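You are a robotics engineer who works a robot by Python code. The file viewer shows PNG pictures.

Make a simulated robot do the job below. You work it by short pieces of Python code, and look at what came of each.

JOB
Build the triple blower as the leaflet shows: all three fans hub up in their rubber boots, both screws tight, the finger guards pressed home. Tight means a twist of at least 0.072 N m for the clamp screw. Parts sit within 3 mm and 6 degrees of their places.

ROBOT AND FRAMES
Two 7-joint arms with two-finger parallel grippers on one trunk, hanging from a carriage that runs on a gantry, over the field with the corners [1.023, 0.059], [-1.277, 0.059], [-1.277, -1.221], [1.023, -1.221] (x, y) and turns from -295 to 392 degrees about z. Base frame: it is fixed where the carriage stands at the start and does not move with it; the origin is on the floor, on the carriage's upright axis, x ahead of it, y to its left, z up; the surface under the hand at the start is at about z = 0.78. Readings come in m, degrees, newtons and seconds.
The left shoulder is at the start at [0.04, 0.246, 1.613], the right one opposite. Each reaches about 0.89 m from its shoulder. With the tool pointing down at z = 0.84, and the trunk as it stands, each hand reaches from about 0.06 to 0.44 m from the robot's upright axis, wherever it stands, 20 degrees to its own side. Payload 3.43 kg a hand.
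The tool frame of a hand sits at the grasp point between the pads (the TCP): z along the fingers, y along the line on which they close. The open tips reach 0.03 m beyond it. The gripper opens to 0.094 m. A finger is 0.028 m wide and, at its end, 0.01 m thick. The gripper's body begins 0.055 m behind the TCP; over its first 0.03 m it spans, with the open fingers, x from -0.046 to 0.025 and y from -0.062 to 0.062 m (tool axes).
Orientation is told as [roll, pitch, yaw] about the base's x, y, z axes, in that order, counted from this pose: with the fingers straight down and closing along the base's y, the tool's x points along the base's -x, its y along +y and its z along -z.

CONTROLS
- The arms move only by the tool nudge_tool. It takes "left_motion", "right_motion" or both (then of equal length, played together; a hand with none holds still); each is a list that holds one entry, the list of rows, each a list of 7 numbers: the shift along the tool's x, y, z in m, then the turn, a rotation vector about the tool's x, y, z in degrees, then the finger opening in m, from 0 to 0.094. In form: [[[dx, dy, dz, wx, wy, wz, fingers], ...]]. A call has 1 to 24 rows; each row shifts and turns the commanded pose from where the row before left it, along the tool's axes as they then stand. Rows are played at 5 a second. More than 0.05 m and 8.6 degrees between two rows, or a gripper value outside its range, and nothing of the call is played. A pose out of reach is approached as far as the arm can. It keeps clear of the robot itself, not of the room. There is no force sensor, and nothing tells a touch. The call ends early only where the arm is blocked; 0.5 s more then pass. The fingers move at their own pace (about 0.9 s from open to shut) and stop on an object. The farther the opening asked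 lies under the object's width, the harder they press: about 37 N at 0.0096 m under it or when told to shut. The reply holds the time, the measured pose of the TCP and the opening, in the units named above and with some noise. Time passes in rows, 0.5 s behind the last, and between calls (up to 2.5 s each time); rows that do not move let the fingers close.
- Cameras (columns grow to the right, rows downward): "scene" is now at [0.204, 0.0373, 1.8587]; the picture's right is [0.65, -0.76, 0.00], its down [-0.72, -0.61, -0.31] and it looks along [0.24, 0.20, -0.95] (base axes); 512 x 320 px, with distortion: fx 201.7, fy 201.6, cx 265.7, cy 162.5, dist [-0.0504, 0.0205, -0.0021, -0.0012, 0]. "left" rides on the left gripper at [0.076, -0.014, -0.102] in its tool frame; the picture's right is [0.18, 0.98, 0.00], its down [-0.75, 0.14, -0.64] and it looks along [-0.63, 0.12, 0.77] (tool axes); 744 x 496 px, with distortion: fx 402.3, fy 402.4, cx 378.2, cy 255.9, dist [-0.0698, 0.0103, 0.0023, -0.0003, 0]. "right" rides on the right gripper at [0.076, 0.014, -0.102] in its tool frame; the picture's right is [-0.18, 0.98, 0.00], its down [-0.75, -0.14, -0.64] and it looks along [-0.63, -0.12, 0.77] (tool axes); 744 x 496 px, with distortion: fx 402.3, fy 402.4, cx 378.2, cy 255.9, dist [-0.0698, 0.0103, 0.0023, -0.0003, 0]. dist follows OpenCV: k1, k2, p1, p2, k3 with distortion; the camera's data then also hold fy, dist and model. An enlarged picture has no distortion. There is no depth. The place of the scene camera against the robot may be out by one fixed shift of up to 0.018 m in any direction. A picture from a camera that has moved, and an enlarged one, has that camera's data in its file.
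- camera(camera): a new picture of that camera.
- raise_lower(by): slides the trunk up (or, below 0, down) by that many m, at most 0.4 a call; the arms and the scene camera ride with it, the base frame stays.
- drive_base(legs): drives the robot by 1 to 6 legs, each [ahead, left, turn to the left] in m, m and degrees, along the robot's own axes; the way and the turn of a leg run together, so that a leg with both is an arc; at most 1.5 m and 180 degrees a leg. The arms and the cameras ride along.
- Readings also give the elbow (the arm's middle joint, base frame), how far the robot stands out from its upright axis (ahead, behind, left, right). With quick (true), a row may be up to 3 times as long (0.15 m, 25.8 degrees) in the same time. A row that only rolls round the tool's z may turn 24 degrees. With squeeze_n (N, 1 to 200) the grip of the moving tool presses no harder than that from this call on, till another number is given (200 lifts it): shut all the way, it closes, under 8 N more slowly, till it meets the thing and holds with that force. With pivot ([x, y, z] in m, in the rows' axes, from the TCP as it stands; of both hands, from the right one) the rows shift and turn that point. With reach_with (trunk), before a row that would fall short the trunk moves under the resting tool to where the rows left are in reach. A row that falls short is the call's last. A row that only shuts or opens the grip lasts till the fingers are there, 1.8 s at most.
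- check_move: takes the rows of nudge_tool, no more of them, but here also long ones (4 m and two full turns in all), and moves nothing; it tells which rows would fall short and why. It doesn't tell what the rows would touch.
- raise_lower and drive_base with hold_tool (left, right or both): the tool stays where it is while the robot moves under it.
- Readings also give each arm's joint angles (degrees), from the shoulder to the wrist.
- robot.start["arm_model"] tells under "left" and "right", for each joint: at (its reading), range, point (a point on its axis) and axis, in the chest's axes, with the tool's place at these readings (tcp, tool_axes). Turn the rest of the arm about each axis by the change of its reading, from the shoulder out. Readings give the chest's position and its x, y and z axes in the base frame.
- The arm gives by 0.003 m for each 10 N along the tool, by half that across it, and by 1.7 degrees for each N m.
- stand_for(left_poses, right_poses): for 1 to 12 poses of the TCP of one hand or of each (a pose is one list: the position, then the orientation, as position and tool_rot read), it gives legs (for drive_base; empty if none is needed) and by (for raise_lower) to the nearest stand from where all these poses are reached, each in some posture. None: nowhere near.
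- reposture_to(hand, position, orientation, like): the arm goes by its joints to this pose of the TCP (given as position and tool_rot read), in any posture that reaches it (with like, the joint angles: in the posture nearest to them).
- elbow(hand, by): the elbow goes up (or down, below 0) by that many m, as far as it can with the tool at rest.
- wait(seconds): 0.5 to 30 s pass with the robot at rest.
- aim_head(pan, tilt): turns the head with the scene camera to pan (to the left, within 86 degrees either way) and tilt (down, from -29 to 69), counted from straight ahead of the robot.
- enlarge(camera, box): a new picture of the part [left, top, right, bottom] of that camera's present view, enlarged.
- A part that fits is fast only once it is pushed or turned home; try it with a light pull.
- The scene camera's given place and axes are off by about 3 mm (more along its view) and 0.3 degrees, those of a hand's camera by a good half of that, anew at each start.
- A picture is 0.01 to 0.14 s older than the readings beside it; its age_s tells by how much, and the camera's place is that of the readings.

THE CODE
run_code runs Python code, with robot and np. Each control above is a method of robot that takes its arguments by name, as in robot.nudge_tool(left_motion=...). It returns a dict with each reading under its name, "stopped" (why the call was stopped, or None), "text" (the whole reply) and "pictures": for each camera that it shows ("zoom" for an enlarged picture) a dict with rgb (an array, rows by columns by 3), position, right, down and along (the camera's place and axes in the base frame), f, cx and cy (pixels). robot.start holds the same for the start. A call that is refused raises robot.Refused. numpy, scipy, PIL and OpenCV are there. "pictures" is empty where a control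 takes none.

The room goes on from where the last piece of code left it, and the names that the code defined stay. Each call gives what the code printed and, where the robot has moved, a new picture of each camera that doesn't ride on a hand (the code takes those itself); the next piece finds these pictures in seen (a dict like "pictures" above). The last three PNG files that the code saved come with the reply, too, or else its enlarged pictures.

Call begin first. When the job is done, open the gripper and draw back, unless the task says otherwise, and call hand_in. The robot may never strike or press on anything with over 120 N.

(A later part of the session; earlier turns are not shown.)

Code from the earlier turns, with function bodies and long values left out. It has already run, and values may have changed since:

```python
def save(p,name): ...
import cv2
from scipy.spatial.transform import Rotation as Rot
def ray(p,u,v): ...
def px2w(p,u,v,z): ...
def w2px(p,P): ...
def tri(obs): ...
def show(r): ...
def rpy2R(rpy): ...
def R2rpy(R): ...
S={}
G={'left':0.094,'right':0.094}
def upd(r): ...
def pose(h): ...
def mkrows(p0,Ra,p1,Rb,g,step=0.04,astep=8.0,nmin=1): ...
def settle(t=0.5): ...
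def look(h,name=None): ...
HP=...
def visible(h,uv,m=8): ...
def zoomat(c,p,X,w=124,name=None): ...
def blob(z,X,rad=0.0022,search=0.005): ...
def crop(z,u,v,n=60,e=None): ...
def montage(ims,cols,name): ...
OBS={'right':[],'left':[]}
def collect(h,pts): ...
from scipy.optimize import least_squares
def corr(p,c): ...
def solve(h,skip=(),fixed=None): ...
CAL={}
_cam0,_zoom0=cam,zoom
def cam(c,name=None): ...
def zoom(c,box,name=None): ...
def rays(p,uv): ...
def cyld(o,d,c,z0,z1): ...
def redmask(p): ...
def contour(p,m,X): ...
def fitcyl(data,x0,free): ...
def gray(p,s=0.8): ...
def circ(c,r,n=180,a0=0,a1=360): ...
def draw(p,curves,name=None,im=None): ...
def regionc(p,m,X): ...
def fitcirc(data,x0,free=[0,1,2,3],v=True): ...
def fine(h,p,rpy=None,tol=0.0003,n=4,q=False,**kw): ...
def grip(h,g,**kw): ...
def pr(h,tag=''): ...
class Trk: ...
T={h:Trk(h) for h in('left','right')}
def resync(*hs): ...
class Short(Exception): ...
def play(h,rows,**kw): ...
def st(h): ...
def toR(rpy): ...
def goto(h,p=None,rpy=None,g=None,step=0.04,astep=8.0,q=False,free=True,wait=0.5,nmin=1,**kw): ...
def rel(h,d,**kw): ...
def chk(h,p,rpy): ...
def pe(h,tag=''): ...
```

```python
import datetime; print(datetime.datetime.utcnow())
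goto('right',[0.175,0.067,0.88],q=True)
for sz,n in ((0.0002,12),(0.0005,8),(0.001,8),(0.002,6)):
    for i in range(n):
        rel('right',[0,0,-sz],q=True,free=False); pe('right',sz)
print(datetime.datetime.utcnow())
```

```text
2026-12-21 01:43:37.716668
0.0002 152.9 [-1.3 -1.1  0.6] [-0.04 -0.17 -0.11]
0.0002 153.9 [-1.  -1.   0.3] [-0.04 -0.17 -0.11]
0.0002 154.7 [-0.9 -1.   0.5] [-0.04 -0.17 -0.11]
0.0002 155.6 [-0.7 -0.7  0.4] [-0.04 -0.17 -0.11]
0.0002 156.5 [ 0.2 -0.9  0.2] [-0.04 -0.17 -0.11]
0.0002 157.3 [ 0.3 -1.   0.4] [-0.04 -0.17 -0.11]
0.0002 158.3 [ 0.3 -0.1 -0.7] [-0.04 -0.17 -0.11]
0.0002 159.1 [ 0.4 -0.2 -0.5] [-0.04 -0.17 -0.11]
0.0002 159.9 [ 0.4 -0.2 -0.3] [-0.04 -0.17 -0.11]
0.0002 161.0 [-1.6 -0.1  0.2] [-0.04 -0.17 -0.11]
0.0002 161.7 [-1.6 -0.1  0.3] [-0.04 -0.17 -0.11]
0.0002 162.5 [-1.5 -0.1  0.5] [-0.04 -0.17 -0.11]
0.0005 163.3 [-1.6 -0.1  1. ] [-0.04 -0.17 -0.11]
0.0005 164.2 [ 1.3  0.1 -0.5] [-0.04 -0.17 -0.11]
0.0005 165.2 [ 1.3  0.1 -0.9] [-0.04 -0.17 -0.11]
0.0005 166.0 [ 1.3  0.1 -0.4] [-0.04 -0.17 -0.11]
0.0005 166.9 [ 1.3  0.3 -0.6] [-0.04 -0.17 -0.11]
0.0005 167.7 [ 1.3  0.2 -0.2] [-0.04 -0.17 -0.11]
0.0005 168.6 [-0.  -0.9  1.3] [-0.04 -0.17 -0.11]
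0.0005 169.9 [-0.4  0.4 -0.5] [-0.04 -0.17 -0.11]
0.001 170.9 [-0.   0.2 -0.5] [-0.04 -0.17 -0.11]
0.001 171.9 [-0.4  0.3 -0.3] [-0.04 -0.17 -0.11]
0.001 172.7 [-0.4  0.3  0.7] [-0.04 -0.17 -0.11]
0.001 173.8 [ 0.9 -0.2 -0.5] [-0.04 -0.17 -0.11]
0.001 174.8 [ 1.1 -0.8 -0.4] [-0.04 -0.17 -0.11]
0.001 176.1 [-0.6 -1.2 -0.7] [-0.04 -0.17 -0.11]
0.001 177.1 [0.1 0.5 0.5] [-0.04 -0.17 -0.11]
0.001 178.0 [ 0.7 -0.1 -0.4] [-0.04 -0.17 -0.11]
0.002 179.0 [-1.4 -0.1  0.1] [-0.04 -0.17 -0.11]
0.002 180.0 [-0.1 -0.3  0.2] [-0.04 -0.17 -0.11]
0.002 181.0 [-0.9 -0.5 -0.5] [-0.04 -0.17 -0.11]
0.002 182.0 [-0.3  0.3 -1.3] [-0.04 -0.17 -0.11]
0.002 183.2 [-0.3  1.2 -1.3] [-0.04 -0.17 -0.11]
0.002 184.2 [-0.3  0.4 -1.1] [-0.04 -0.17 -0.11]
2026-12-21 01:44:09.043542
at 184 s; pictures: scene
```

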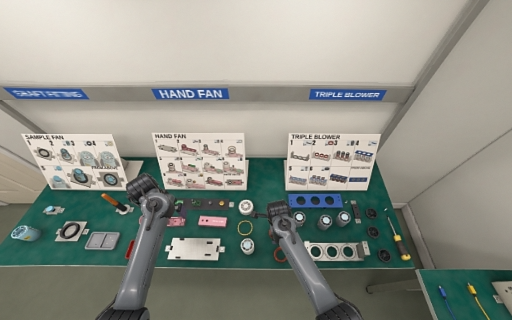

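```python
for i in range(14):
    rel('right',[0,0,-0.0007],q=True,free=False); e,a=T['right'].err(); c=_cam0('right')
    print(e.round(1),np.array(S['chest position']),np.array(S['left_position']),S['right_joint angles'],c['along'],c['right'])
```

```text
[-1.2  0.2 -1.6] [ 0.1248 -0.4484  1.445 ] [-0.2265  0.0773  0.9964] [22.1, -10.7, -20.0, 53.3, 9.3, -77.7, 103.6] [ 0.6336 -0.1201 -0.7642] [ 0.1854  0.9827 -0.0007]
[-1.2  0.1 -0.9] [ 0.1248 -0.4484  1.445 ] [-0.2265  0.0773  0.9964] [22.1, -10.7, -20.0, 53.3, 9.3, -77.7, 103.6] [ 0.6336 -0.1202 -0.7642] [ 0.1855  0.9827 -0.0008]
[-1.1  0.1 -0.2] [ 0.1248 -0.4484  1.445 ] [-0.2264  0.0773  0.9964] [22.1, -10.7, -20.0, 53.3, 9.3, -77.7, 103.6] [ 0.6337 -0.1202 -0.7641] [ 0.1854  0.9827 -0.0008]
[0.6 0.7 0.3] [ 0.1248 -0.4484  1.445 ] [-0.2264  0.0773  0.9964] [22.1, -10.6, -19.9, 53.2, 9.2, -77.5, 103.6] [ 0.6342 -0.1214 -0.7637] [ 0.1867  0.9825 -0.0012]
[-0.3  0.7 -0.1] [ 0.1248 -0.4484  1.445 ] [-0.2265  0.0773  0.9964] [22.5, -10.8, -19.8, 52.5, 9.2, -77.2, 103.6] [ 0.6321 -0.119  -0.7658] [ 0.1849  0.9828 -0.    ]
[0.7 1.  1. ] [ 0.1248 -0.4484  1.445 ] [-0.2265  0.0773  0.9964] [22.5, -10.8, -19.8, 52.2, 9.2, -77.0, 103.6] [ 0.6326 -0.1208 -0.765 ] [ 0.1858  0.9826 -0.0015]
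[0.7 0.6 1.1] [ 0.1248 -0.4483  1.445 ] [-0.2264  0.0773  0.9964] [22.5, -10.8, -19.8, 52.1, 9.2, -76.9, 103.6] [ 0.6343 -0.121  -0.7636] [ 0.1868  0.9824 -0.0005]
[-1.7  1.5 -0. ] [ 0.1248 -0.4484  1.445 ] [-0.2265  0.0773  0.9964] [22.6, -10.9, -19.7, 51.9, 9.2, -76.7, 103.6] [ 0.6344 -0.1213 -0.7635] [ 0.1861  0.9826 -0.0015]
[-1.6  1.4  0.7] [ 0.1248 -0.4484  1.445 ] [-0.2264  0.0773  0.9964] [22.5, -10.9, -19.7, 51.9, 9.2, -76.7, 103.6] [ 0.6345 -0.1214 -0.7634] [ 0.1861  0.9826 -0.0016]
[-0.  -1.9 -0.1] [ 0.1248 -0.4484  1.445 ] [-0.2264  0.0772  0.9964] [22.4, -10.8, -19.8, 51.9, 9.2, -76.6, 103.6] [ 0.6325 -0.1201 -0.7652] [ 0.1854  0.9826 -0.001 ]
[-0.6 -0.5 -0.6] [ 0.1248 -0.4484  1.445 ] [-0.2264  0.0773  0.9964] [22.5, -10.9, -19.7, 51.6, 9.2, -76.4, 103.6] [ 0.6336 -0.1207 -0.7642] [ 0.1858  0.9826 -0.001 ]
[ 0.9 -0.8  0.2] [ 0.1248 -0.4484  1.445 ] [-0.2264  0.0773  0.9964] [22.4, -10.8, -19.7, 51.7, 9.2, -76.4, 103.5] [ 0.6332 -0.121  -0.7645] [ 0.1869  0.9824 -0.0006]
[ 0.5 -1.1 -1.2] [ 0.1248 -0.4484  1.445 ] [-0.2264  0.0773  0.9964] [22.5, -10.9, -19.6, 51.5, 9.2, -76.2, 103.5] [ 0.6339 -0.1207 -0.7639] [ 0.1854  0.9827 -0.0013]
[ 0.6 -1.1 -0.5] [ 0.1248 -0.4484  1.445 ] [-0.2264  0.0773  0.9964] [22.5, -10.9, -19.6, 51.5, 9.2, -76.2, 103.5] [ 0.634  -0.1208 -0.7638] [ 0.1854  0.9827 -0.0014]
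at 197 s; pictures: scene
```

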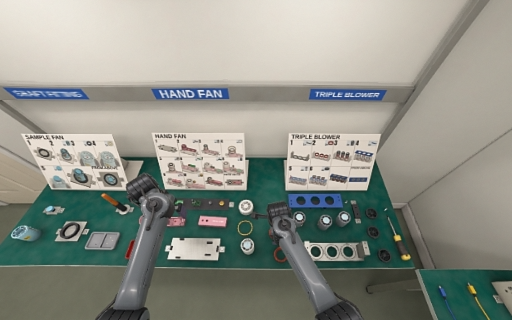

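```python
L=[]
for i in range(16):
    rel('right',[0,0,0.0007 if i<8 else -0.0007],q=True,free=False); e,a=T['right'].err()
    z=_zoom0('right',[300,70,474,230])
    c=contour(z,redmask(z),[0.175,0.067,0.79]); el=cv2.fitEllipse(c.astype('float32'))
    s=z['f']/np.linalg.norm(z['position']-[0.175,0.067,0.79])/1000
    print(e.round(1),'cam-cmd',((z['position']-T['right'].get()[0])*1000).round(1),'img mm',(np.array(el[0])/s).round(2),np.array(el[0]).round(1),np.array(el[1]).round(1))
```

```text
[ 0.6 -1.1 -1.2] cam-cmd [-76.4  14.7 101.8] img mm [51.  39.2] [358.1 275.2] [430.8 433.3]
[-0.1  0.1  0.7] cam-cmd [-77.2  15.6 101. ] img mm [50.44 40.02] [353.5 280.4] [427.6 429.2]
[-0.1  0.1  0.1] cam-cmd [-77.2  15.6 100.3] img mm [50.4 40. ] [353.2 280.3] [427.5 429.1]
[-0.4 -0.3 -1.2] cam-cmd [-76.5  15.2 102.3] img mm [51.02 40.  ] [353.3 277. ] [425.7 427.9]
[0.2 1.  1.3] cam-cmd [-76.9  14.6 101.8] img mm [51.13 39.57] [353.5 273.6] [424.1 426.8]
[-0.7  0.2  0.5] cam-cmd [-77.5  14.7 101.9] img mm [51.45 39.3 ] [353.7 270.2] [422.5 425.8]
[ 0.5  0.6 -0.8] cam-cmd [-76.1  15.5 100.5] img mm [51.   38.81] [353.  268.6] [420.9 424.5]
[-0.6  0.  -0.5] cam-cmd [-77.  14. 103.] img mm [51.93 39.06] [353.1 265.6] [419.  423.1]
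[-0.6  0.   0.3] cam-cmd [-77.   14.  103.8] img mm [51.91 39.07] [352.8 265.5] [419. 423.]
[-1.  -1.   0.7] cam-cmd [-77.2  15.8 101.1] img mm [51.1 39.2] [352.8 270.7] [422.4 425.7]
[-1.  -1.   1.3] cam-cmd [-77.1  15.7 101.7] img mm [51.11 39.12] [353.2 270.3] [422.7 425.9]
[ 0.3 -1.4  0.1] cam-cmd [-76.9  14.5 101.7] img mm [51.72 39.  ] [359.  270.7] [426.5 429.8]
[ 0.5 -0.6  0.2] cam-cmd [-75.6  14.1 101.2] img mm [51.26 39.17] [359.3 274.5] [428.3 431.1]
[ 0.2 -0.7 -0.7] cam-cmd [-76.3  13.4 101.3] img mm [51.17 39.57] [359.2 277.8] [430.2 432.5]
[ 0.2 -0.8 -0. ] cam-cmd [-76.3  13.4 101.9] img mm [51.19 39.54] [359.5 277.7] [430.3 432.6]
[ 1.1 -0.7 -0.7] cam-cmd [-76.8  13.7 100.6] img mm [50.72 39.64] [359.4 280.9] [432.3 434.2]
at 213 s; pictures: scene, 436_zoom.png, 439_zoom.png, 442_zoom.png
```

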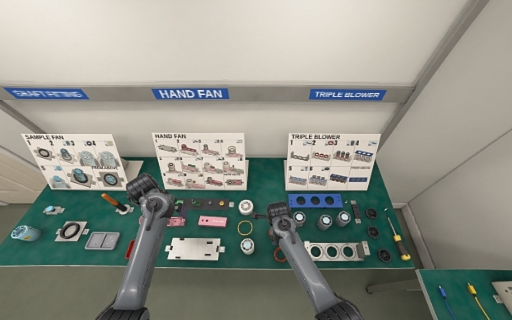

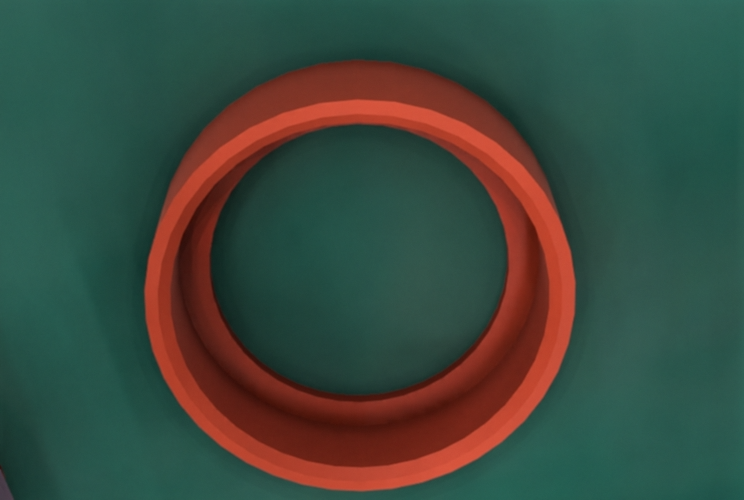

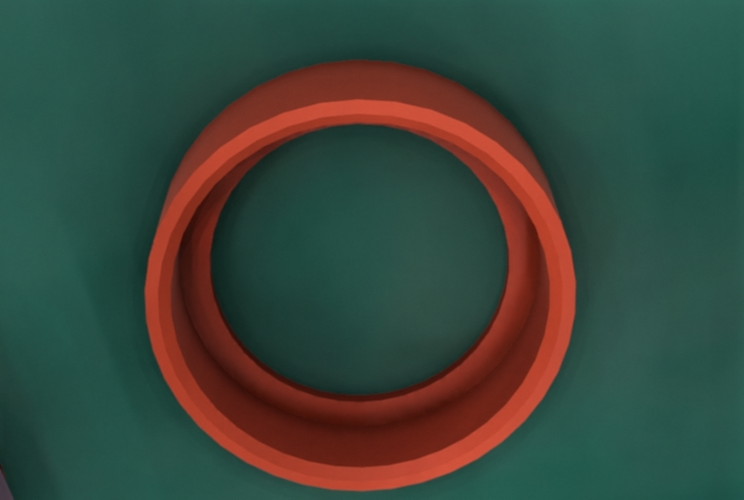

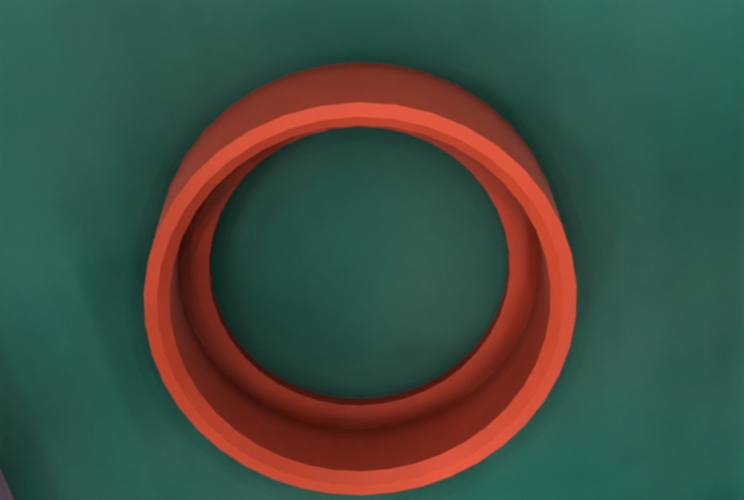

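```python
import os,glob
OBS['right']=[]
def collect(h,pts):
    p=look(h)
    for k,X in pts.items():
        if (X-p['position'])@p['along']<0.03 or not visible(h,w2px(p,X)[0]): continue
        d=X-p['position']
        if -d[2]/np.linalg.norm(d)<0.7: continue
        u,v=w2px(p,X)[0]; l=int(min(max(u-62,0),620));t=int(min(max(v-41,0),413))
        z0=_zoom0(h,[l,t,l+124,t+83],'tmp.jpg'); z=corr(z0,CAL[h]); b=blob(z,X,rad=0.0027)
        if b is None: continue
        e,s=b
        o=dict(k=k,z={a:c for a,c in z0.items() if a!='rgb'},uv=e[0],dia=max(e[1])/s,im=crop(z,*e[0],e=e),tcp=p['tcp'],R=p['R'],trk=(T[h].dp.copy(),T[h].dR.copy()))
        cv2.putText(o['im'],f"{len(OBS[h])} {k}",(2,12),0,0.45,(255,255,0),1)
        OBS[h].append(o)
goto('right',[0.175,0.067,0.95],q=True)
pts={k:HP[k] for k in('pL','pR')}
x,y=0.2985,-0.015
for p_,rpy in [([x,y,0.93],[0,0,0]),([x,y,0.98],[0,0,0]),([x,y,0.93],[0,0,-40]),([x+.02,y+.02,0.96],[0,0,45]),([x,y,0.92],[0,0,90]),([x+.08,y,0.98],[0,0,90]),([x-.06,y,0.98],[0,0,90]),([x,y,0.95],[0,15,90]),([x,y-0.02,0.94],[0,-20,90]),([x+.02,y,0.94],[20,0,90]),([x-.02,y,0.94],[-20,0,90]),([x,y,0.93],[0,0,135]),([x,y,0.98],[0,0,180]),([x,y,0.93],[0,0,180]),([x,y,0.94],[0,0,210]),([x+.05,y,0.94],[0,0,180])]:
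    goto('right',np.array(p_)+[0,0,0.01],rpy,q=True);goto('right',p_,rpy,step=0.004);collect('right',pts)
montage([o['im'] for o in OBS['right']],8,'m.png')
```

```text
right [ 0.2988 -0.0148  0.9294] [-0.1, -0.2, -0.1] w 0.0942 err [ 0.3  0.2 -0.5] [-0.1 -0.2 -0.1] q [1, 0, -12, 96, 5, -97, 98]
right [ 0.2985 -0.0152  0.9795] [-0.1, -0.2, -0.1] w 0.0942 err [ 0.  -0.2 -0.5] [-0.1 -0.2 -0.1] q [2, 1, -13, 103, 6, -105, 98]
right [ 0.2972 -0.0149  0.93  ] [-0.1, 0.0, -39.9] w 0.0942 err [-1.2  0.1 -0. ] [-0.1  0.1  0.1] q [2, 2, -17, 96, 23, -98, 125]
right [0.3195 0.0052 0.9605] [-0.1, 0.1, 45.0] w 0.0942 err [0.9 0.2 0.5] [-0.1 -0.  -0. ] q [4, -2, -3, 97, -11, -102, 60]
right [ 0.2998 -0.0141  0.9197] [-0.3, -0.1, 90.2] w 0.0942 err [ 1.2  0.8 -0.3] [ 0.1 -0.3  0.2] q [2, -2, -3, 93, -28, -96, 31]
!! None ["right hand out of reach, approached as far as the arm can: row 3 (row 3: the arm would meet the robot's body; short by 0.022 m and 0.0 degrees)"]
right [ 0.3624 -0.0134  0.9752] [-0.3, -0.1, 90.2] w 0.0942 err [0. 0. 0.] [0. 0. 0.] q [3, -9, 12, 102, -37, -106, 23]
Traceback (most recent call last):
  File "code29", line 21, in <module>
    goto('right',np.array(p_)+[0,0,0.01],rpy,q=True);goto('right',p_,rpy,step=0.004);collect('right',pts)
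    ~~~~^^^^^^^^^^^^^^^^^^^^^^^^^^^^^^^^^^^^^^^^^^^^
  File "code24", line 44, in goto
    r=play(h,mkrows(p0,Ra,p1,Rb,G[h],step,astep,nmin),**kw)
  File "code24", line 33, in play
    print('!!',r['stopped'],extra); resync(h); st(h); raise Short(str(extra))
                                                      ^^^^^^^^^^^^^^^^^^^^^^^
Short: ["right hand out of reach, approached as far as the arm can: row 3 (row 3: the arm would meet the robot's body; short by 0.022 m and 0.0 degrees)"]
at 236 s; pictures: scene, 466_zoom.png, 473_zoom.png, 480_zoom.png
```

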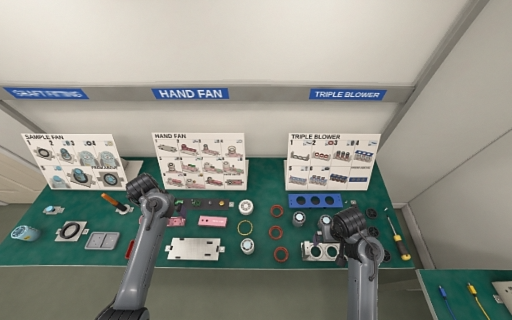

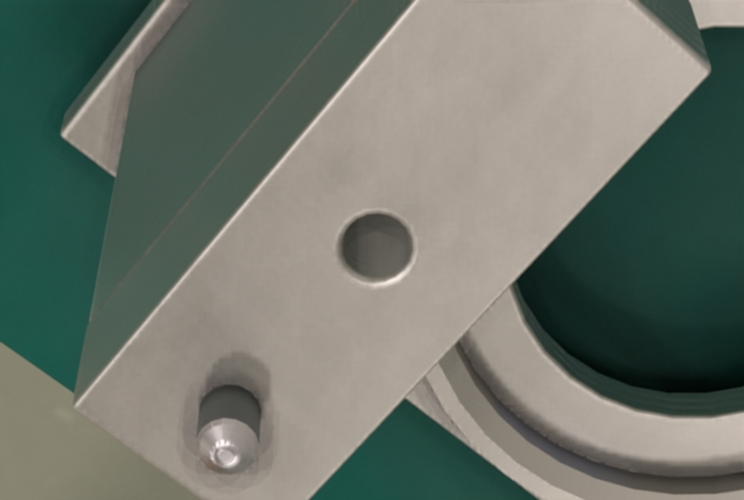

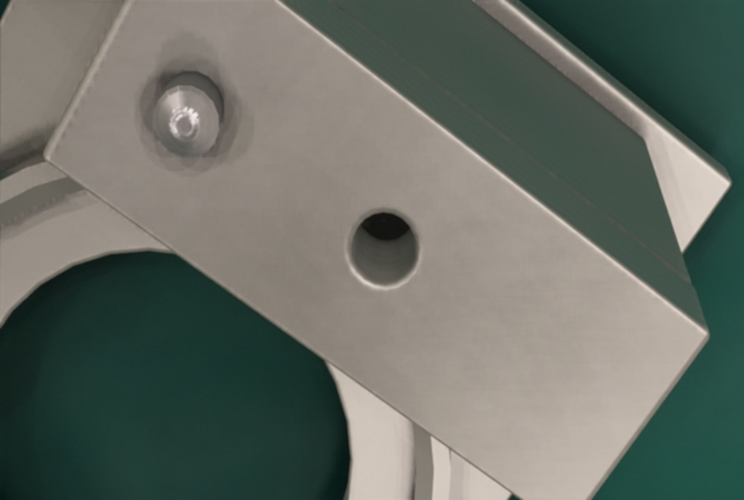

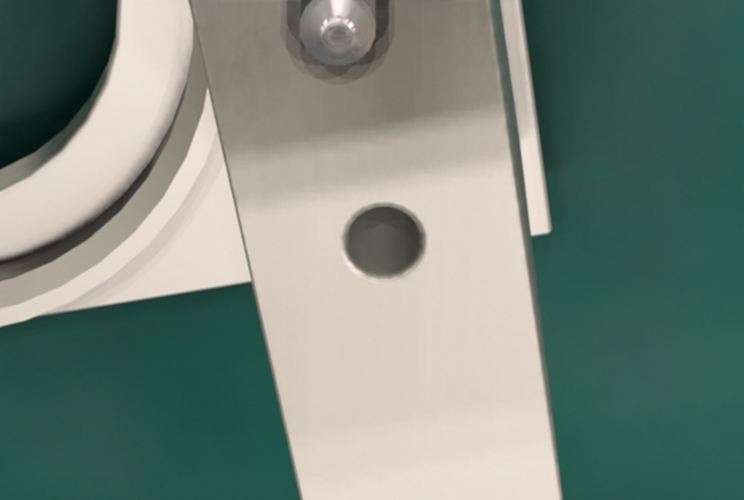

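```python
OBS['right']=[]
for p_,rpy in [([x+.06,y,0.95],[0,0,90]),([x-.06,y,0.95],[0,0,90]),([x,y,0.92],[0,0,90]),([x,y,0.93],[0,8,90]),([x,y-0.02,0.94],[0,-25,90]),([x+.02,y,0.93],[15,0,90]),([x-.02,y,0.93],[-15,0,90]),([x,y,0.93],[0,0,135]),([x,y,0.92],[0,0,180]),([x,y,0.93],[0,0,200]),([x+.04,y,0.94],[0,0,180]),([x,y+.03,0.94],[0,0,110]),([x+.02,y+.02,0.96],[0,0,45]),([x,y,0.92],[0,0,0]),([x,y,0.97],[0,0,0]),([x,y,0.93],[0,0,-40])]:
    goto('right',np.array(p_)+[0,0,0.006],rpy,q=True);goto('right',p_,rpy,step=0.003,q=True);collect('right',pts)
montage([o['im'] for o in OBS['right']],8,'m.png')
```

```text
!! None ['right hand out of reach, approached as far as the arm can: row 9 (row 9: joint 5, 7 at its end (1 is at the shoulder); short by 0.005 m and 7.0 degrees)']
right [0.3173 0.0059 0.9632] [0.3, 0.0, 51.9] w 0.0942 err [0. 0. 0.] [0. 0. 0.] q [50, 34, -68, 86, -84, -32, 172]
Traceback (most recent call last):
  File "code30", line 4, in <module>
    goto('right',np.array(p_)+[0,0,0.006],rpy,q=True);goto('right',p_,rpy,step=0.003,q=True);collect('right',pts)
    ~~~~^^^^^^^^^^^^^^^^^^^^^^^^^^^^^^^^^^^^^^^^^^^^^
  File "code24", line 44, in goto
    r=play(h,mkrows(p0,Ra,p1,Rb,G[h],step,astep,nmin),**kw)
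  File "code24", line 33, in play
    print('!!',r['stopped'],extra); resync(h); st(h); raise Short(str(extra))
                                                      ^^^^^^^^^^^^^^^^^^^^^^^
Short: ['right hand out of reach, approached as far as the arm can: row 9 (row 9: joint 5, 7 at its end (1 is at the shoulder); short by 0.005 m and 7.0 degrees)']
at 285 s; pictures: scene, 553_zoom.png, 560_zoom.png, 567_zoom.png
```

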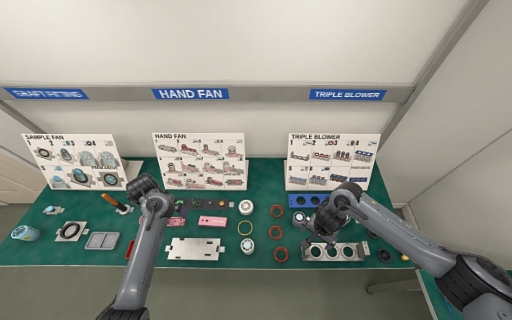

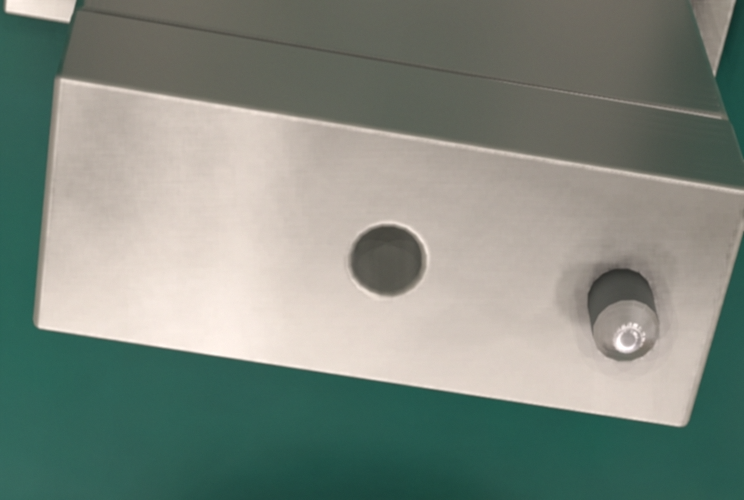

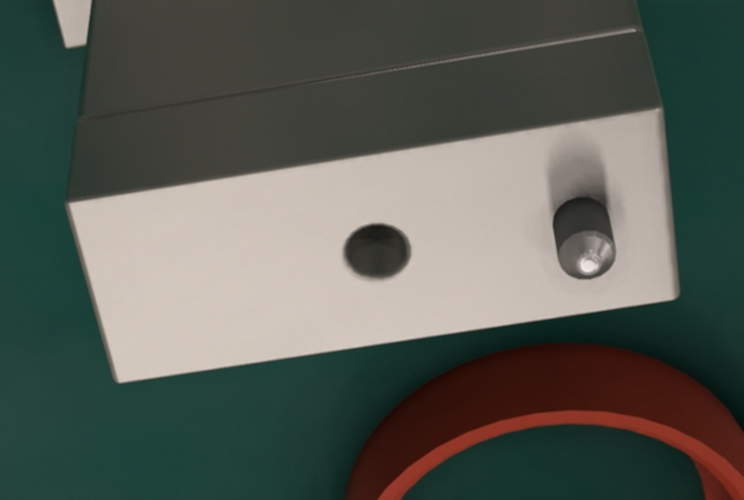

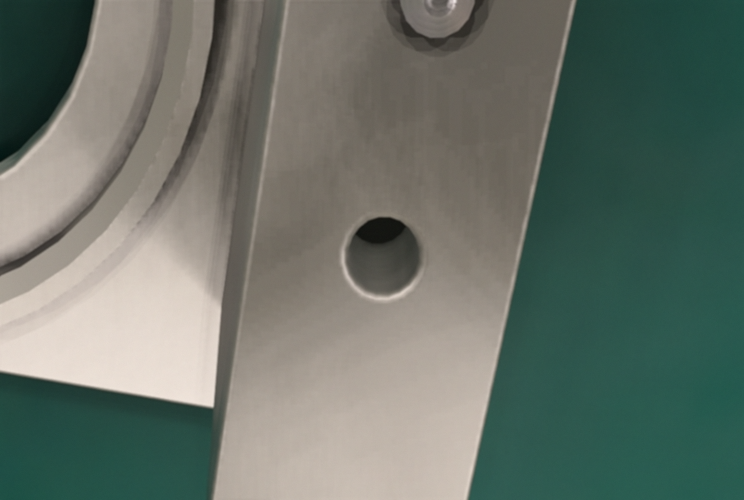

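```python
oldT=(T['right'].p0.copy(),)
r=upd(robot.raise_lower(by=0.07))
r=upd(robot.reposture_to(hand='right',position=[0.32,0.0,1.02],orientation=[0,0,90],like=[5,5,-10,95,-10,-98,20]))
resync(); st('right'); print(S['right_elbow'],S['chest position'])
ob=OBS['right']
montage([o['im'] for o in ob],8,'m.png')
# fit T0 of that chain from readings
def fitT0(ob):
    p0=ob[0]['tcp']-ob[0]['R']@ob[0]['trk'][1].T@ob[0]['trk'][0]; R0_=ob[0]['R']@ob[0]['trk'][1].T
    def res(x):
        R=Rot.from_rotvec(x[3:]).as_matrix()@R0_
        return np.concatenate([np.r_[(p0+x[:3]+R@o['trk'][0]-o['tcp'])/0.0006,Rot.from_matrix(R@o['trk'][1]@o['R'].T).as_rotvec()/0.004] for o in ob])
    x=least_squares(res,np.zeros(6),x_scale=0.001).x
    return p0+x[:3],Rot.from_rotvec(x[3:]).as_matrix()@R0_
p0_,R0_=fitT0(ob)
for o in ob:
    o['pc']=p0_+R0_@o['trk'][0];o['Rc']=R0_@o['trk'][1]
    A=np.stack([o['z']['right'],o['z']['down'],o['z']['along']],1)
    o['mR']=o['Rc'].T@A;o['mt']=o['Rc'].T@(o['z']['position']-o['pc'])
mR=Rot.from_matrix([o['mR'] for o in ob]).mean();mt=np.mean([o['mt'] for o in ob],0)
print(mR.as_matrix(),mt)
for o in ob: print(o['k'],((o['mt']-mt)*1000).round(1),np.degrees((Rot.from_matrix(o['mR'])*mR.inv()).as_rotvec()).round(2))
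```

```text
right [0.3202 0.0012 1.0203] [0.0, 0.0, 89.8] w 0.0942 err [0. 0. 0.] [0. 0. 0.] q [3, -2, -4, 97, -10, -100, 14]
[0.3607, -0.3582, 1.1777] [0.126, -0.4478, 1.5148]
[[-0.1844 -0.7542 -0.6302]
 [ 0.9829 -0.1417 -0.118 ]
 [-0.0004 -0.6412  0.7674]] [ 0.0762  0.0142 -0.1023]
pL [-1.   0.3  0.5] [-0.02  0.29  0.07]
pL [ 1.7  0.4 -0.6] [-0.13 -0.18 -0.02]
pL [ 1.6 -0.   1.3] [-0.13 -0.22 -0.04]
pL [-0.4  0.3 -0.2] [0.08 0.07 0.01]
pL [ 0.   0.3 -1.4] [-0.13 -0.01 -0.08]
pL [ 0.4 -0.6 -0.4] [ 0.11 -0.1   0.15]
pL [-0.6  0.6  0.6] [0.14 0.01 0.23]
pL [1.2 0.1 0.3] [ 0.35 -0.23 -0.09]
pL [-0.2 -1.4 -0.2] [-0.06  0.19 -0.07]
pL [-1.2 -0.7 -0.4] [-0.1   0.18 -0.08]
pL [-0.9  0.1  1. ] [ 0.01  0.03 -0.11]
pL [-0.6  0.5 -0.4] [-0.12 -0.02  0.04]
at 291 s; pictures: scene, m.png
```

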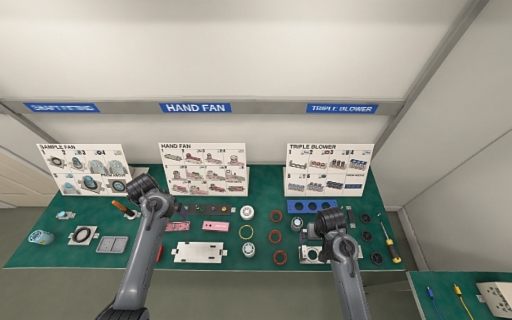

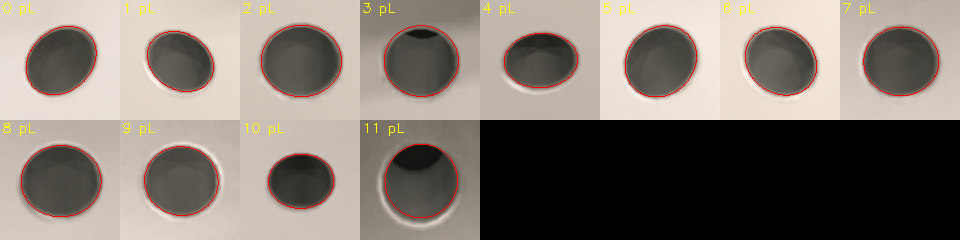

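```python
ch1=list(OBS['right']);OBS['right']=[]
for p_,rpy in [([x+.02,y+.02,0.96],[0,0,45]),([x,y,0.92],[0,0,0]),([x,y,0.99],[0,0,0]),([x,y,0.93],[0,0,-40]),([x-0.04,y,0.94],[0,0,0]),([x,y+.03,0.96],[0,0,20]),([x,y,0.93],[0,0,90]),([x,y,0.98],[0,0,90]),([x,y,0.98],[0,0,180]),([x,y,0.92],[0,0,180]),([x,y,0.93],[0,0,135])]:
    goto('right',np.array(p_)+[0,0,0.006],rpy,q=True);goto('right',p_,rpy,step=0.003,q=True);collect('right',pts)
st('right')
ch2=list(OBS['right'])
for o in ch2:
    o['pc']=T['right'].p0+T['right'].R0@o['trk'][0];o['Rc']=T['right'].R0@o['trk'][1]
    A=np.stack([o['z']['right'],o['z']['down'],o['z']['along']],1)
    o['mR']=o['Rc'].T@A;o['mt']=o['Rc'].T@(o['z']['position']-o['pc'])
al=ch1+ch2
MR=Rot.from_matrix([o['mR'] for o in al]).mean().as_matrix();MT=np.mean([o['mt'] for o in al],0);print(MR,MT)
def setpose(z,pos,A):
    q=dict(z);q['position']=pos;q['right'],q['down'],q['along']=A[:,0],A[:,1],A[:,2];return q
for mode in('rep','cmd','mix'):
    OBS['tmp']=[]
    for o in al:
        if o['k']!='pL': continue
        zc=setpose(o['z'],o['pc']+o['Rc']@MT,o['Rc']@MR)
        if mode=='rep': z=o['z']
        elif mode=='cmd': z=zc
        else:
            z=dict(o['z']); z['position']=zc['position']
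        OBS['tmp'].append(dict(o,z=z))
    import io,contextlib
    f=io.StringIO()
    with contextlib.redirect_stdout(f): c,pp=solve('tmp')
    e=np.array([(lambda oo,d,X:(X-oo)-d*((X-oo)@d))(*ray(corr(o['z'],c),*o['uv']),pp['pL']) for o in OBS['tmp']])*1000
    print(mode,np.degrees(c[:3]),c[3:]*1000,pp,'rms',np.sqrt((e**2).sum(1).mean()))
    if mode=='cmd': ccmd=c; print(e.round(2))
```

```text
right [ 0.2995 -0.0153  0.9302] [0.0, 0.1, 135.1] w 0.0942 err [ 0.9 -0.3  0.2] [-0.1 -0.1  0.1] q [3, 2, -8, 83, -25, -86, -12]
[[-0.1842 -0.7538 -0.6308]
 [ 0.9829 -0.1415 -0.1179]
 [-0.0004 -0.6417  0.767 ]] [ 0.0762  0.0144 -0.1023]
rep [-0.0496  0.1492  0.3233] [-2.3934 -0.6369 -0.681 ] {'pL': array([ 0.2984, -0.0151,  0.8625])} rms 0.7674302088651046
cmd [-0.185   0.4305  0.5807] [-3.7423 -1.5937  0.465 ] {'pL': array([ 0.2986, -0.015 ,  0.8622])} rms 0.514636091804815
[[-0.18 -0.13 -0.01]
 [ 0.16 -0.65 -0.21]
 [-0.43 -0.44 -0.25]
 [-0.82  0.52  0.13]
 [ 0.6   0.08  0.12]
 [ 0.53  0.15 -0.05]
 [ 0.18  0.22  0.17]
 [ 0.25  0.36  0.06]
 [ 0.19  0.37 -0.07]
 [-0.42  0.61  0.13]
 [ 0.02 -0.19 -0.02]
 [-0.13  0.55  0.15]
 [-0.68 -0.09 -0.16]
 [-0.1  -0.13 -0.04]
 [ 0.14 -0.41  0.06]
 [ 0.56  0.45  0.01]
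 [-0.13 -0.09 -0.08]
 [ 0.27  0.07  0.1 ]
 [-0.12  0.02 -0.  ]
 [-0.7   0.05 -0.02]
 [-0.01 -0.18 -0.  ]
 [ 0.05 -0.19 -0.04]
 [ 0.09 -0.29 -0.13]]
mix [0.106  0.2351 0.8012] [-3.397  -0.3636  0.4948] {'pL': array([ 0.2988, -0.0149,  0.8627])} rms 0.8312016297265886
at 333 s; pictures: scene, 637_zoom.png, 644_zoom.png, 651_zoom.png
```

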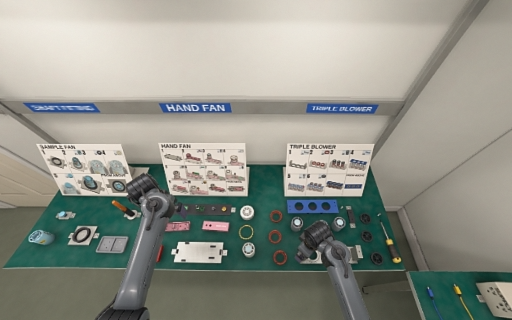

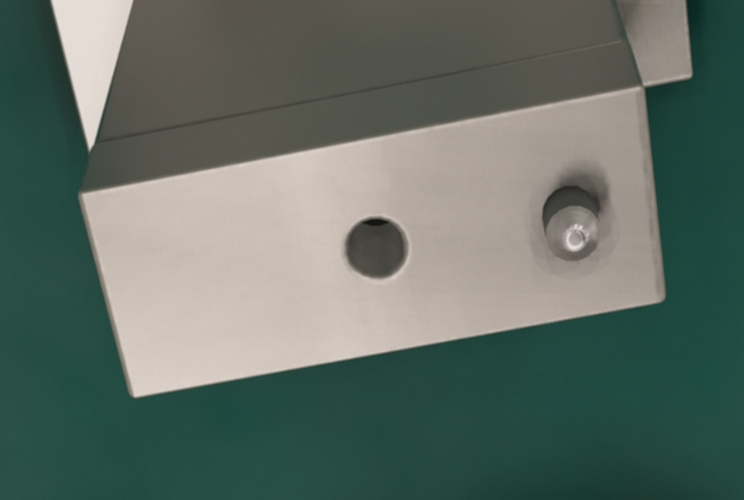

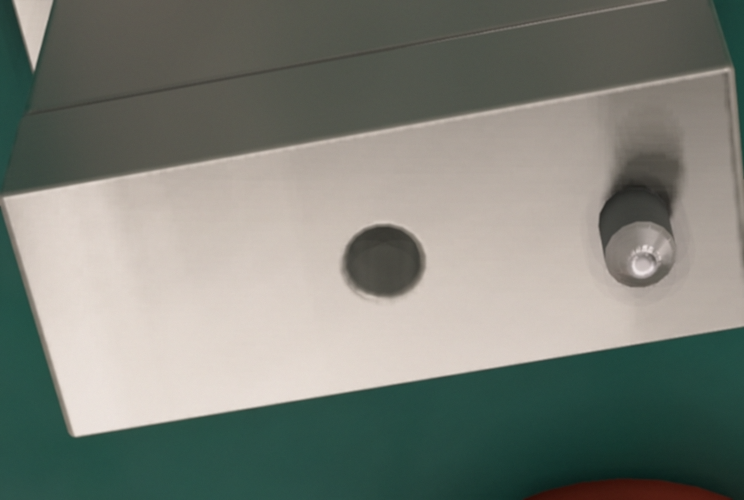

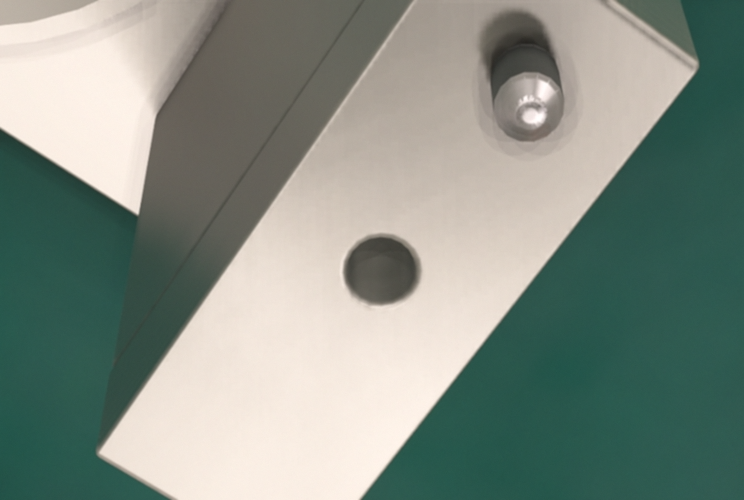

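```python
ob=[dict(o,z=setpose(o['z'],o['pc']+o['Rc']@MT,o['Rc']@MR)) for o in al if o['k']=='pL']
def res(x):
    r=[]
    for o in ob:
        oo,d=ray(corr(o['z'],x[:6]),*o['uv']);X=x[6:]; r+=list(((X-oo)-d*((X-oo)@d))/0.00035)
    return np.r_[r,x[:3]/0.003,x[3:6]/0.0016]
s=least_squares(res,np.r_[np.zeros(6),HP['pL']],x_scale=0.001);print(np.degrees(s.x[:3]),s.x[3:6]*1000,s.x[6:],np.sqrt((s.fun[:-6]**2).sum()/len(ob))*0.35)
CAL['right']=s.x[:6];HP['pL']=s.x[6:]
MOUNT={'right':(MR,MT),'left':(np.array([[0.1842,-0.7538,-0.6308],[0.9829,0.1415,0.1179],[0,-0.6417,0.767]]),np.array([0.0762,-0.0142,-0.1023]))}
def fixpose(c,p):
    if c=='scene': return p
    pc,Rc=T[c].get(); m,t=MOUNT[c]
    q=corr(setpose(p,pc+Rc@t,Rc@m),CAL[c]); q['tcp']=pc;q['R']=Rc; q['rep']=corr({k:v for k,v in p.items() if k!='rgb'},CAL[c]); return q
def cam(c,name=None): return fixpose(c,_cam0(c,name))
def zoom(c,box,name=None): return fixpose(c,_zoom0(c,box,name))
def look(h,name=None): return cam(h,name)
def intool(p):
    R=p['R'];return setpose(p,R.T@(p['position']-p['tcp']),R.T@np.stack([p['right'],p['down'],p['along']],1))
def down(h,p,rpy=None,up=0.006,**kw):
    goto(h,np.array(p)+[0,0,up],rpy,q=True,**kw);return goto(h,p,step=0.003,**kw)
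goto('right',[0.25,0.02,0.95],[0,0,45],q=True);goto('right',[0.176,0.066,0.93],[0,0,0],q=True);down('right',[0.176,0.066,0.86],[0,0,0])
p=look('right'); z=zoomat('right',p,[0.176,0.066,0.79],200,'b.png')
xr=fitcyl([(z,contour(z,redmask(z),[0.177,0.0655,0.79]))],[.177,.065,.0288,.780,.7945],[0,1,2])
```

```text
[-0.0398  0.1225  0.3336] [-2.4738 -0.782   0.1417] [ 0.2986 -0.0151  0.8628] 0.5447278313569072
right [0.1756 0.0653 0.8612] [0.0, 0.0, 0.2] w 0.0942 err [-0.4 -0.7  1.1] [-0.   0.   0.2] q [29, -14, -16, 31, 8, -63, 102]
[0.1767 0.0666 0.0291 0.78   0.7945] rms 0.039
at 342 s; pictures: scene, b.png
```

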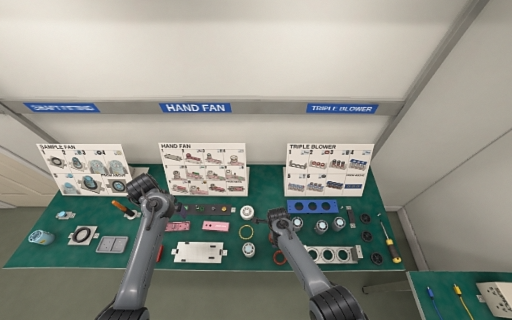

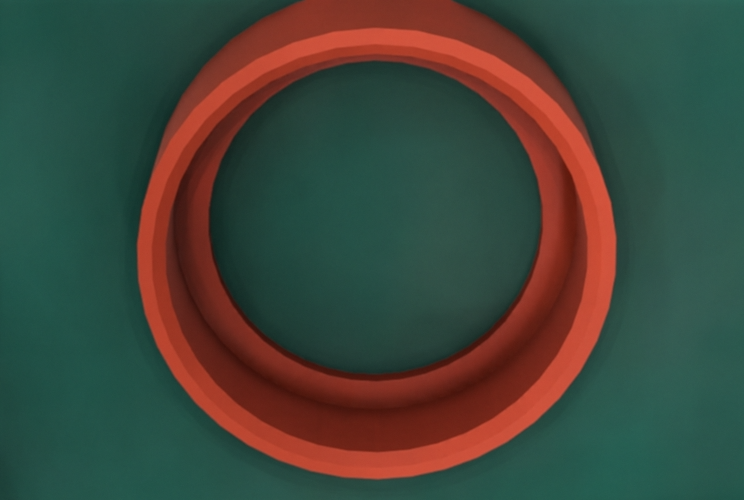

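```python
goto('right',[0.24,0.0,0.98],[0,0,0],q=True)
resync('left');st('left')
chk('left',[-0.25,-0.08,1.14],[0,-45,90])
goto('left',[-0.25,-0.08,1.14],[0,-45,90])
r=upd(robot.raise_lower(by=-0.04))
r=upd(robot.drive_base(legs=[[0.097,0.066,0]])); resync(); print(S['chest position'],S['robot x, y, heading']);st('right');st('left')
```

```text
left [-0.2279  0.0768  1.0669] [0.0, 0.1, 90.1] w 0.0941 err [0. 0. 0.] [0. 0. 0.] q [21, 10, -5, 80, 48, -106, -46]
left hand would fall short: row 2, 3 (row 2: the arm would meet the robot's body; short by 0.008 m and 2.0 degrees; another posture of the arm reaches the last pose; with reach_with the robot looks for a place from which the rows are in reach)
!! None ["left hand out of reach, approached as far as the arm can: row 4 (row 4: the arm would meet the robot's body; short by 0.008 m and 2.0 degrees)"]
left [-0.24  -0.021  1.112] [-0.2, -27.7, 90.0] w 0.0941 err [0. 0. 0.] [0. 0. 0.] q [0, -12, 18, 119, 50, -89, -72]
Traceback (most recent call last):
  File "code34", line 5, in <module>
    goto('left',[-0.25,-0.08,1.14],[0,-45,90])
    ~~~~^^^^^^^^^^^^^^^^^^^^^^^^^^^^^^^^^^^^^^
  File "code24", line 44, in goto
    r=play(h,mkrows(p0,Ra,p1,Rb,G[h],step,astep,nmin),**kw)
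  File "code24", line 33, in play
    print('!!',r['stopped'],extra); resync(h); st(h); raise Short(str(extra))
                                                      ^^^^^^^^^^^^^^^^^^^^^^^
Short: ["left hand out of reach, approached as far as the arm can: row 4 (row 4: the arm would meet the robot's body; short by 0.008 m and 2.0 degrees)"]
at 347 s; pictures: scene
```

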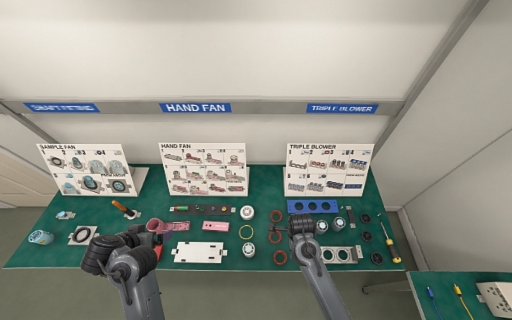

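```python
r=upd(robot.raise_lower(by=-0.04))
r=upd(robot.drive_base(legs=[[0.097,0.066,0]])); resync(); print(S['chest position'],S['robot x, y, heading']);st('right');st('left')
goto('right',[0.30,0.02,0.94],[0,0,0]);goto('right',[0.40,-0.0,0.94],[0,0,0]);down('right',[0.485,-0.017,0.90],[0,0,0])
p=look('right','a.png');z3=zoomat('right',p,[0.485,-0.017,0.793],200,'b.png')
def pocket(z,X):
    return fitcirc([(z,regionc(z,gray(z)<125,X))],list(X)+[0.0217],[0,1,2])
pocket(z3,[0.485,-0.017,0.793])
down('right',[0.416,-0.017,0.90],[0,0,0]);p=look('right');z2=zoomat('right',p,[0.416,-0.017,0.793],200,'c.png');pocket(z2,[0.416,-0.017,0.793])
```

```text
[0.0605, -0.3514, 1.4748] [0.0575, -0.3485, 90.2]
right [0.1733 0.0952 0.9412] [0.0, 0.0, 0.2] w 0.0942 err [0. 0. 0.] [0. 0. 0.] q [6, -1, -21, 87, 12, -93, 98]
left [-0.3053  0.0764  1.072 ] [0.0, -27.9, 90.0] w 0.0941 err [0. 0. 0.] [0. 0. 0.] q [0, -12, 19, 119, 50, -88, -72]
right [0.3003 0.0203 0.9374] [0.0, 0.0, 0.2] w 0.0942 err [ 0.1  0.  -0.9] [-0.1 -0.2  0.1] q [-10, 1, -4, 104, 10, -94, 84]
right [0.3988 0.0006 0.9413] [-0.1, -0.2, -0.2] w 0.0942 err [-0.8  0.4  0.5] [-0.  -0.  -0.2] q [-12, -2, 14, 106, 7, -94, 69]
right [ 0.4861 -0.0174  0.9011] [-0.1, -0.2, -0.2] w 0.0942 err [ 0.9 -0.3  0.7] [-0.   0.  -0.1] q [-7, -4, 30, 96, 3, -88, 56]
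[ 0.4843 -0.0159  0.7958  0.0217] med 0.042
right [ 0.417  -0.0164  0.8996] [0.1, 0.1, 0.4] w 0.0942 err [ 0.8  0.5 -0.3] [0.1 0.1 0.3] q [-12, -5, 19, 100, 7, -87, 63]
[ 0.415  -0.0152  0.7961  0.0217] med 0.041
at 360 s; pictures: scene, a.png, b.png, c.png
```

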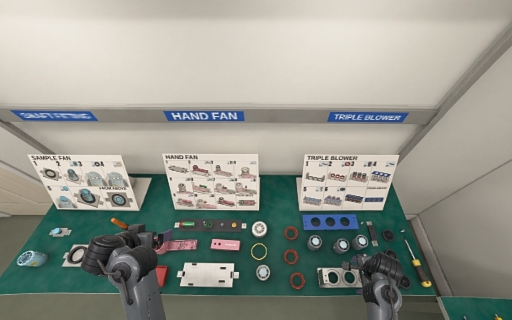

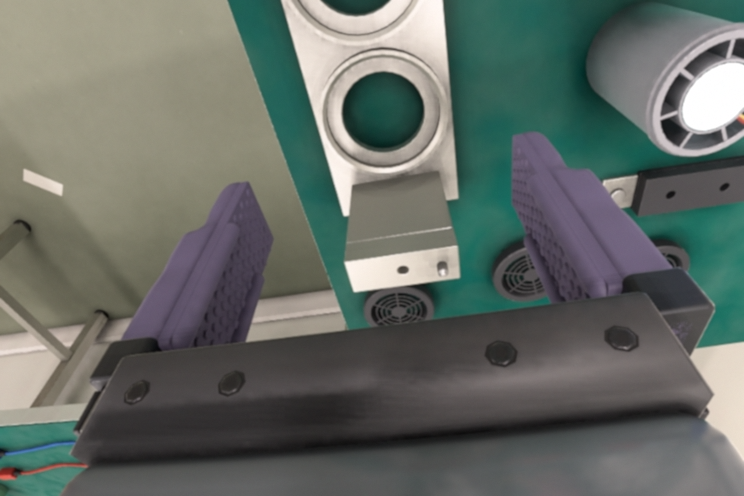

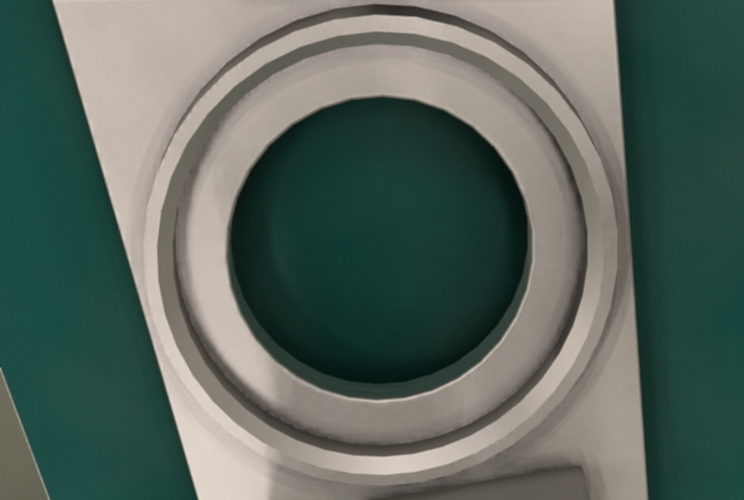

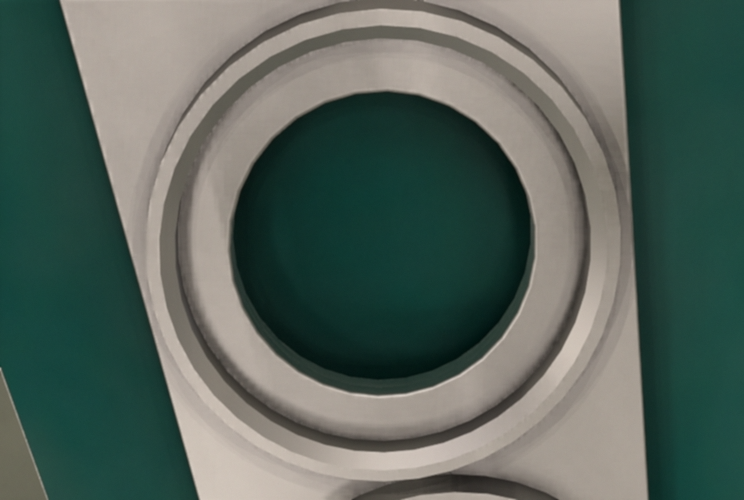

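```python
goto('right',[0.416,-0.017,0.93],[0,0,90],q=True);goto('right',[0.416,-0.017,0.92],[0,0,180],q=True);down('right',[0.416,-0.017,0.90],[0,0,180])
p=look('right');z2b=zoomat('right',p,[0.416,-0.017,0.793],200)
X=[0.416,-0.017,0.793]
k2=fitcirc([(z,regionc(z,gray(z)<125,X)) for z in (z2,z2b)],X+[0.0217])
down('right',[0.347,-0.017,0.90],[0,0,180]);p=look('right');z1=zoomat('right',p,[0.347,-0.017,0.793],200,'a.png')
def pocket(z,X): return fitcirc([(z,regionc(z,gray(z)<125,X))],list(X)+[0.0217],[0,1,3])
PK=[pocket(z1,[0.347,-0.017,k2[2]]),k2,pocket(z3,[0.485,-0.017,k2[2]])]
goto('right',[0.30,0.02,0.94],[0,0,150],q=True);goto('right',[0.184,0.15,0.93],[0,0,90],q=True);goto('right',[0.184,0.171,0.90],[0,0,90])
```

```text
right [ 0.4165 -0.0171  0.8991] [0.2, 0.2, 180.0] w 0.0942 err [ 0.5 -0.1 -0.8] [-0.2 -0.2 -0. ] q [-7, 0, 29, 94, -65, -86, -53]
[ 0.416  -0.0171  0.7923  0.022 ] med 0.139
right [ 0.3481 -0.0154  0.9012] [0.1, -0.4, 179.9] w 0.0942 err [1.  1.5 1.1] [-0.1  0.3 -0.1] q [-10, 0, 18, 98, -61, -87, -47]
[ 0.3462 -0.0164  0.7923  0.022 ] med 0.051
[ 0.4856 -0.0161  0.7923  0.0221] med 0.042
right [0.183  0.1709 0.9005] [0.2, -0.1, 90.1] w 0.0942 err [-0.9 -0.   0.4] [0.1 0.2 0.1] q [19, -4, -13, 64, -8, -83, 22]
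at 377 s; pictures: scene, a.png
```

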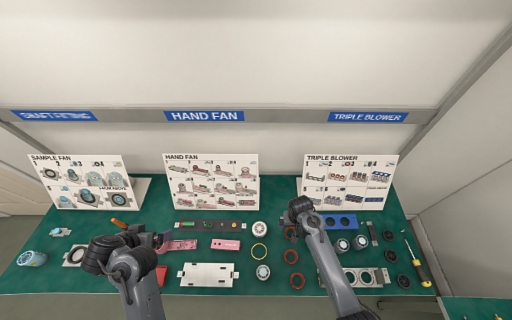

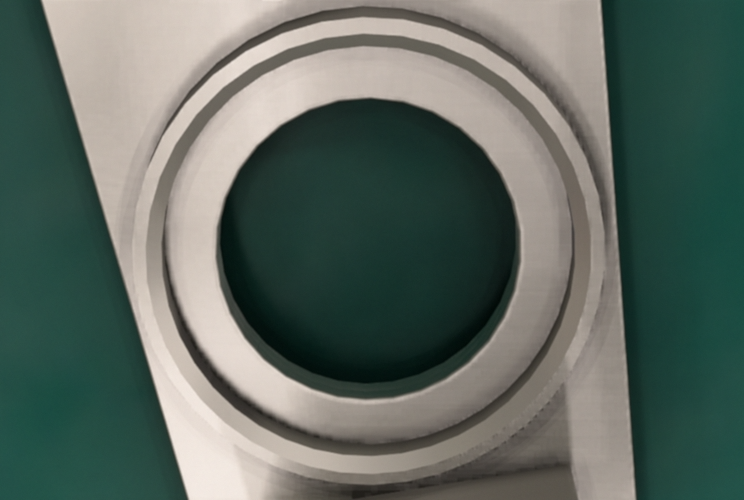

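```python
def ringfit(X,w=220,name=None,z0=0.780):
    p=look('right'); z=zoomat('right',p,[X[0],X[1],0.79],w,name)
    return fitcyl([(z,contour(z,redmask(z),[X[0],X[1],0.79]))],[X[0],X[1],.0289,z0,z0+.0145],[0,1,2]),z
down('right',[0.184,0.171,0.865],[0,0,90],g=0.078)
xr,za=ringfit([0.184,0.171],name='a.png')
down('right',[xr[0],xr[1],0.83])
xr2,zb=ringfit(xr,w=260,name='b.png')
fitcyl([(z,contour(z,redmask(z),[xr[0],xr[1],0.79])) for z in (za,zb)],xr2,[0,1,2,3,4])
p=look('right','c.png')
```

```text
right [0.1844 0.1713 0.8643] [0.2, -0.1, 90.1] w 0.0781 err [ 0.4  0.3 -0.6] [0.1 0.2 0.1] q [21, -4, -14, 55, -8, -76, 22]
[0.1847 0.1685 0.0292 0.78   0.7945] rms 0.039
right [0.1849 0.1686 0.8311] [0.2, -0.1, 90.1] w 0.0781 err [0.2 0.  1. ] [0.1 0.2 0.1] q [24, -4, -15, 45, -7, -69, 21]
[0.1838 0.1679 0.0291 0.78   0.7945] rms 0.042
[0.1846 0.1706 0.03   0.7741 0.7898] rms 0.308
at 382 s; pictures: scene, a.png, b.png, c.png
```

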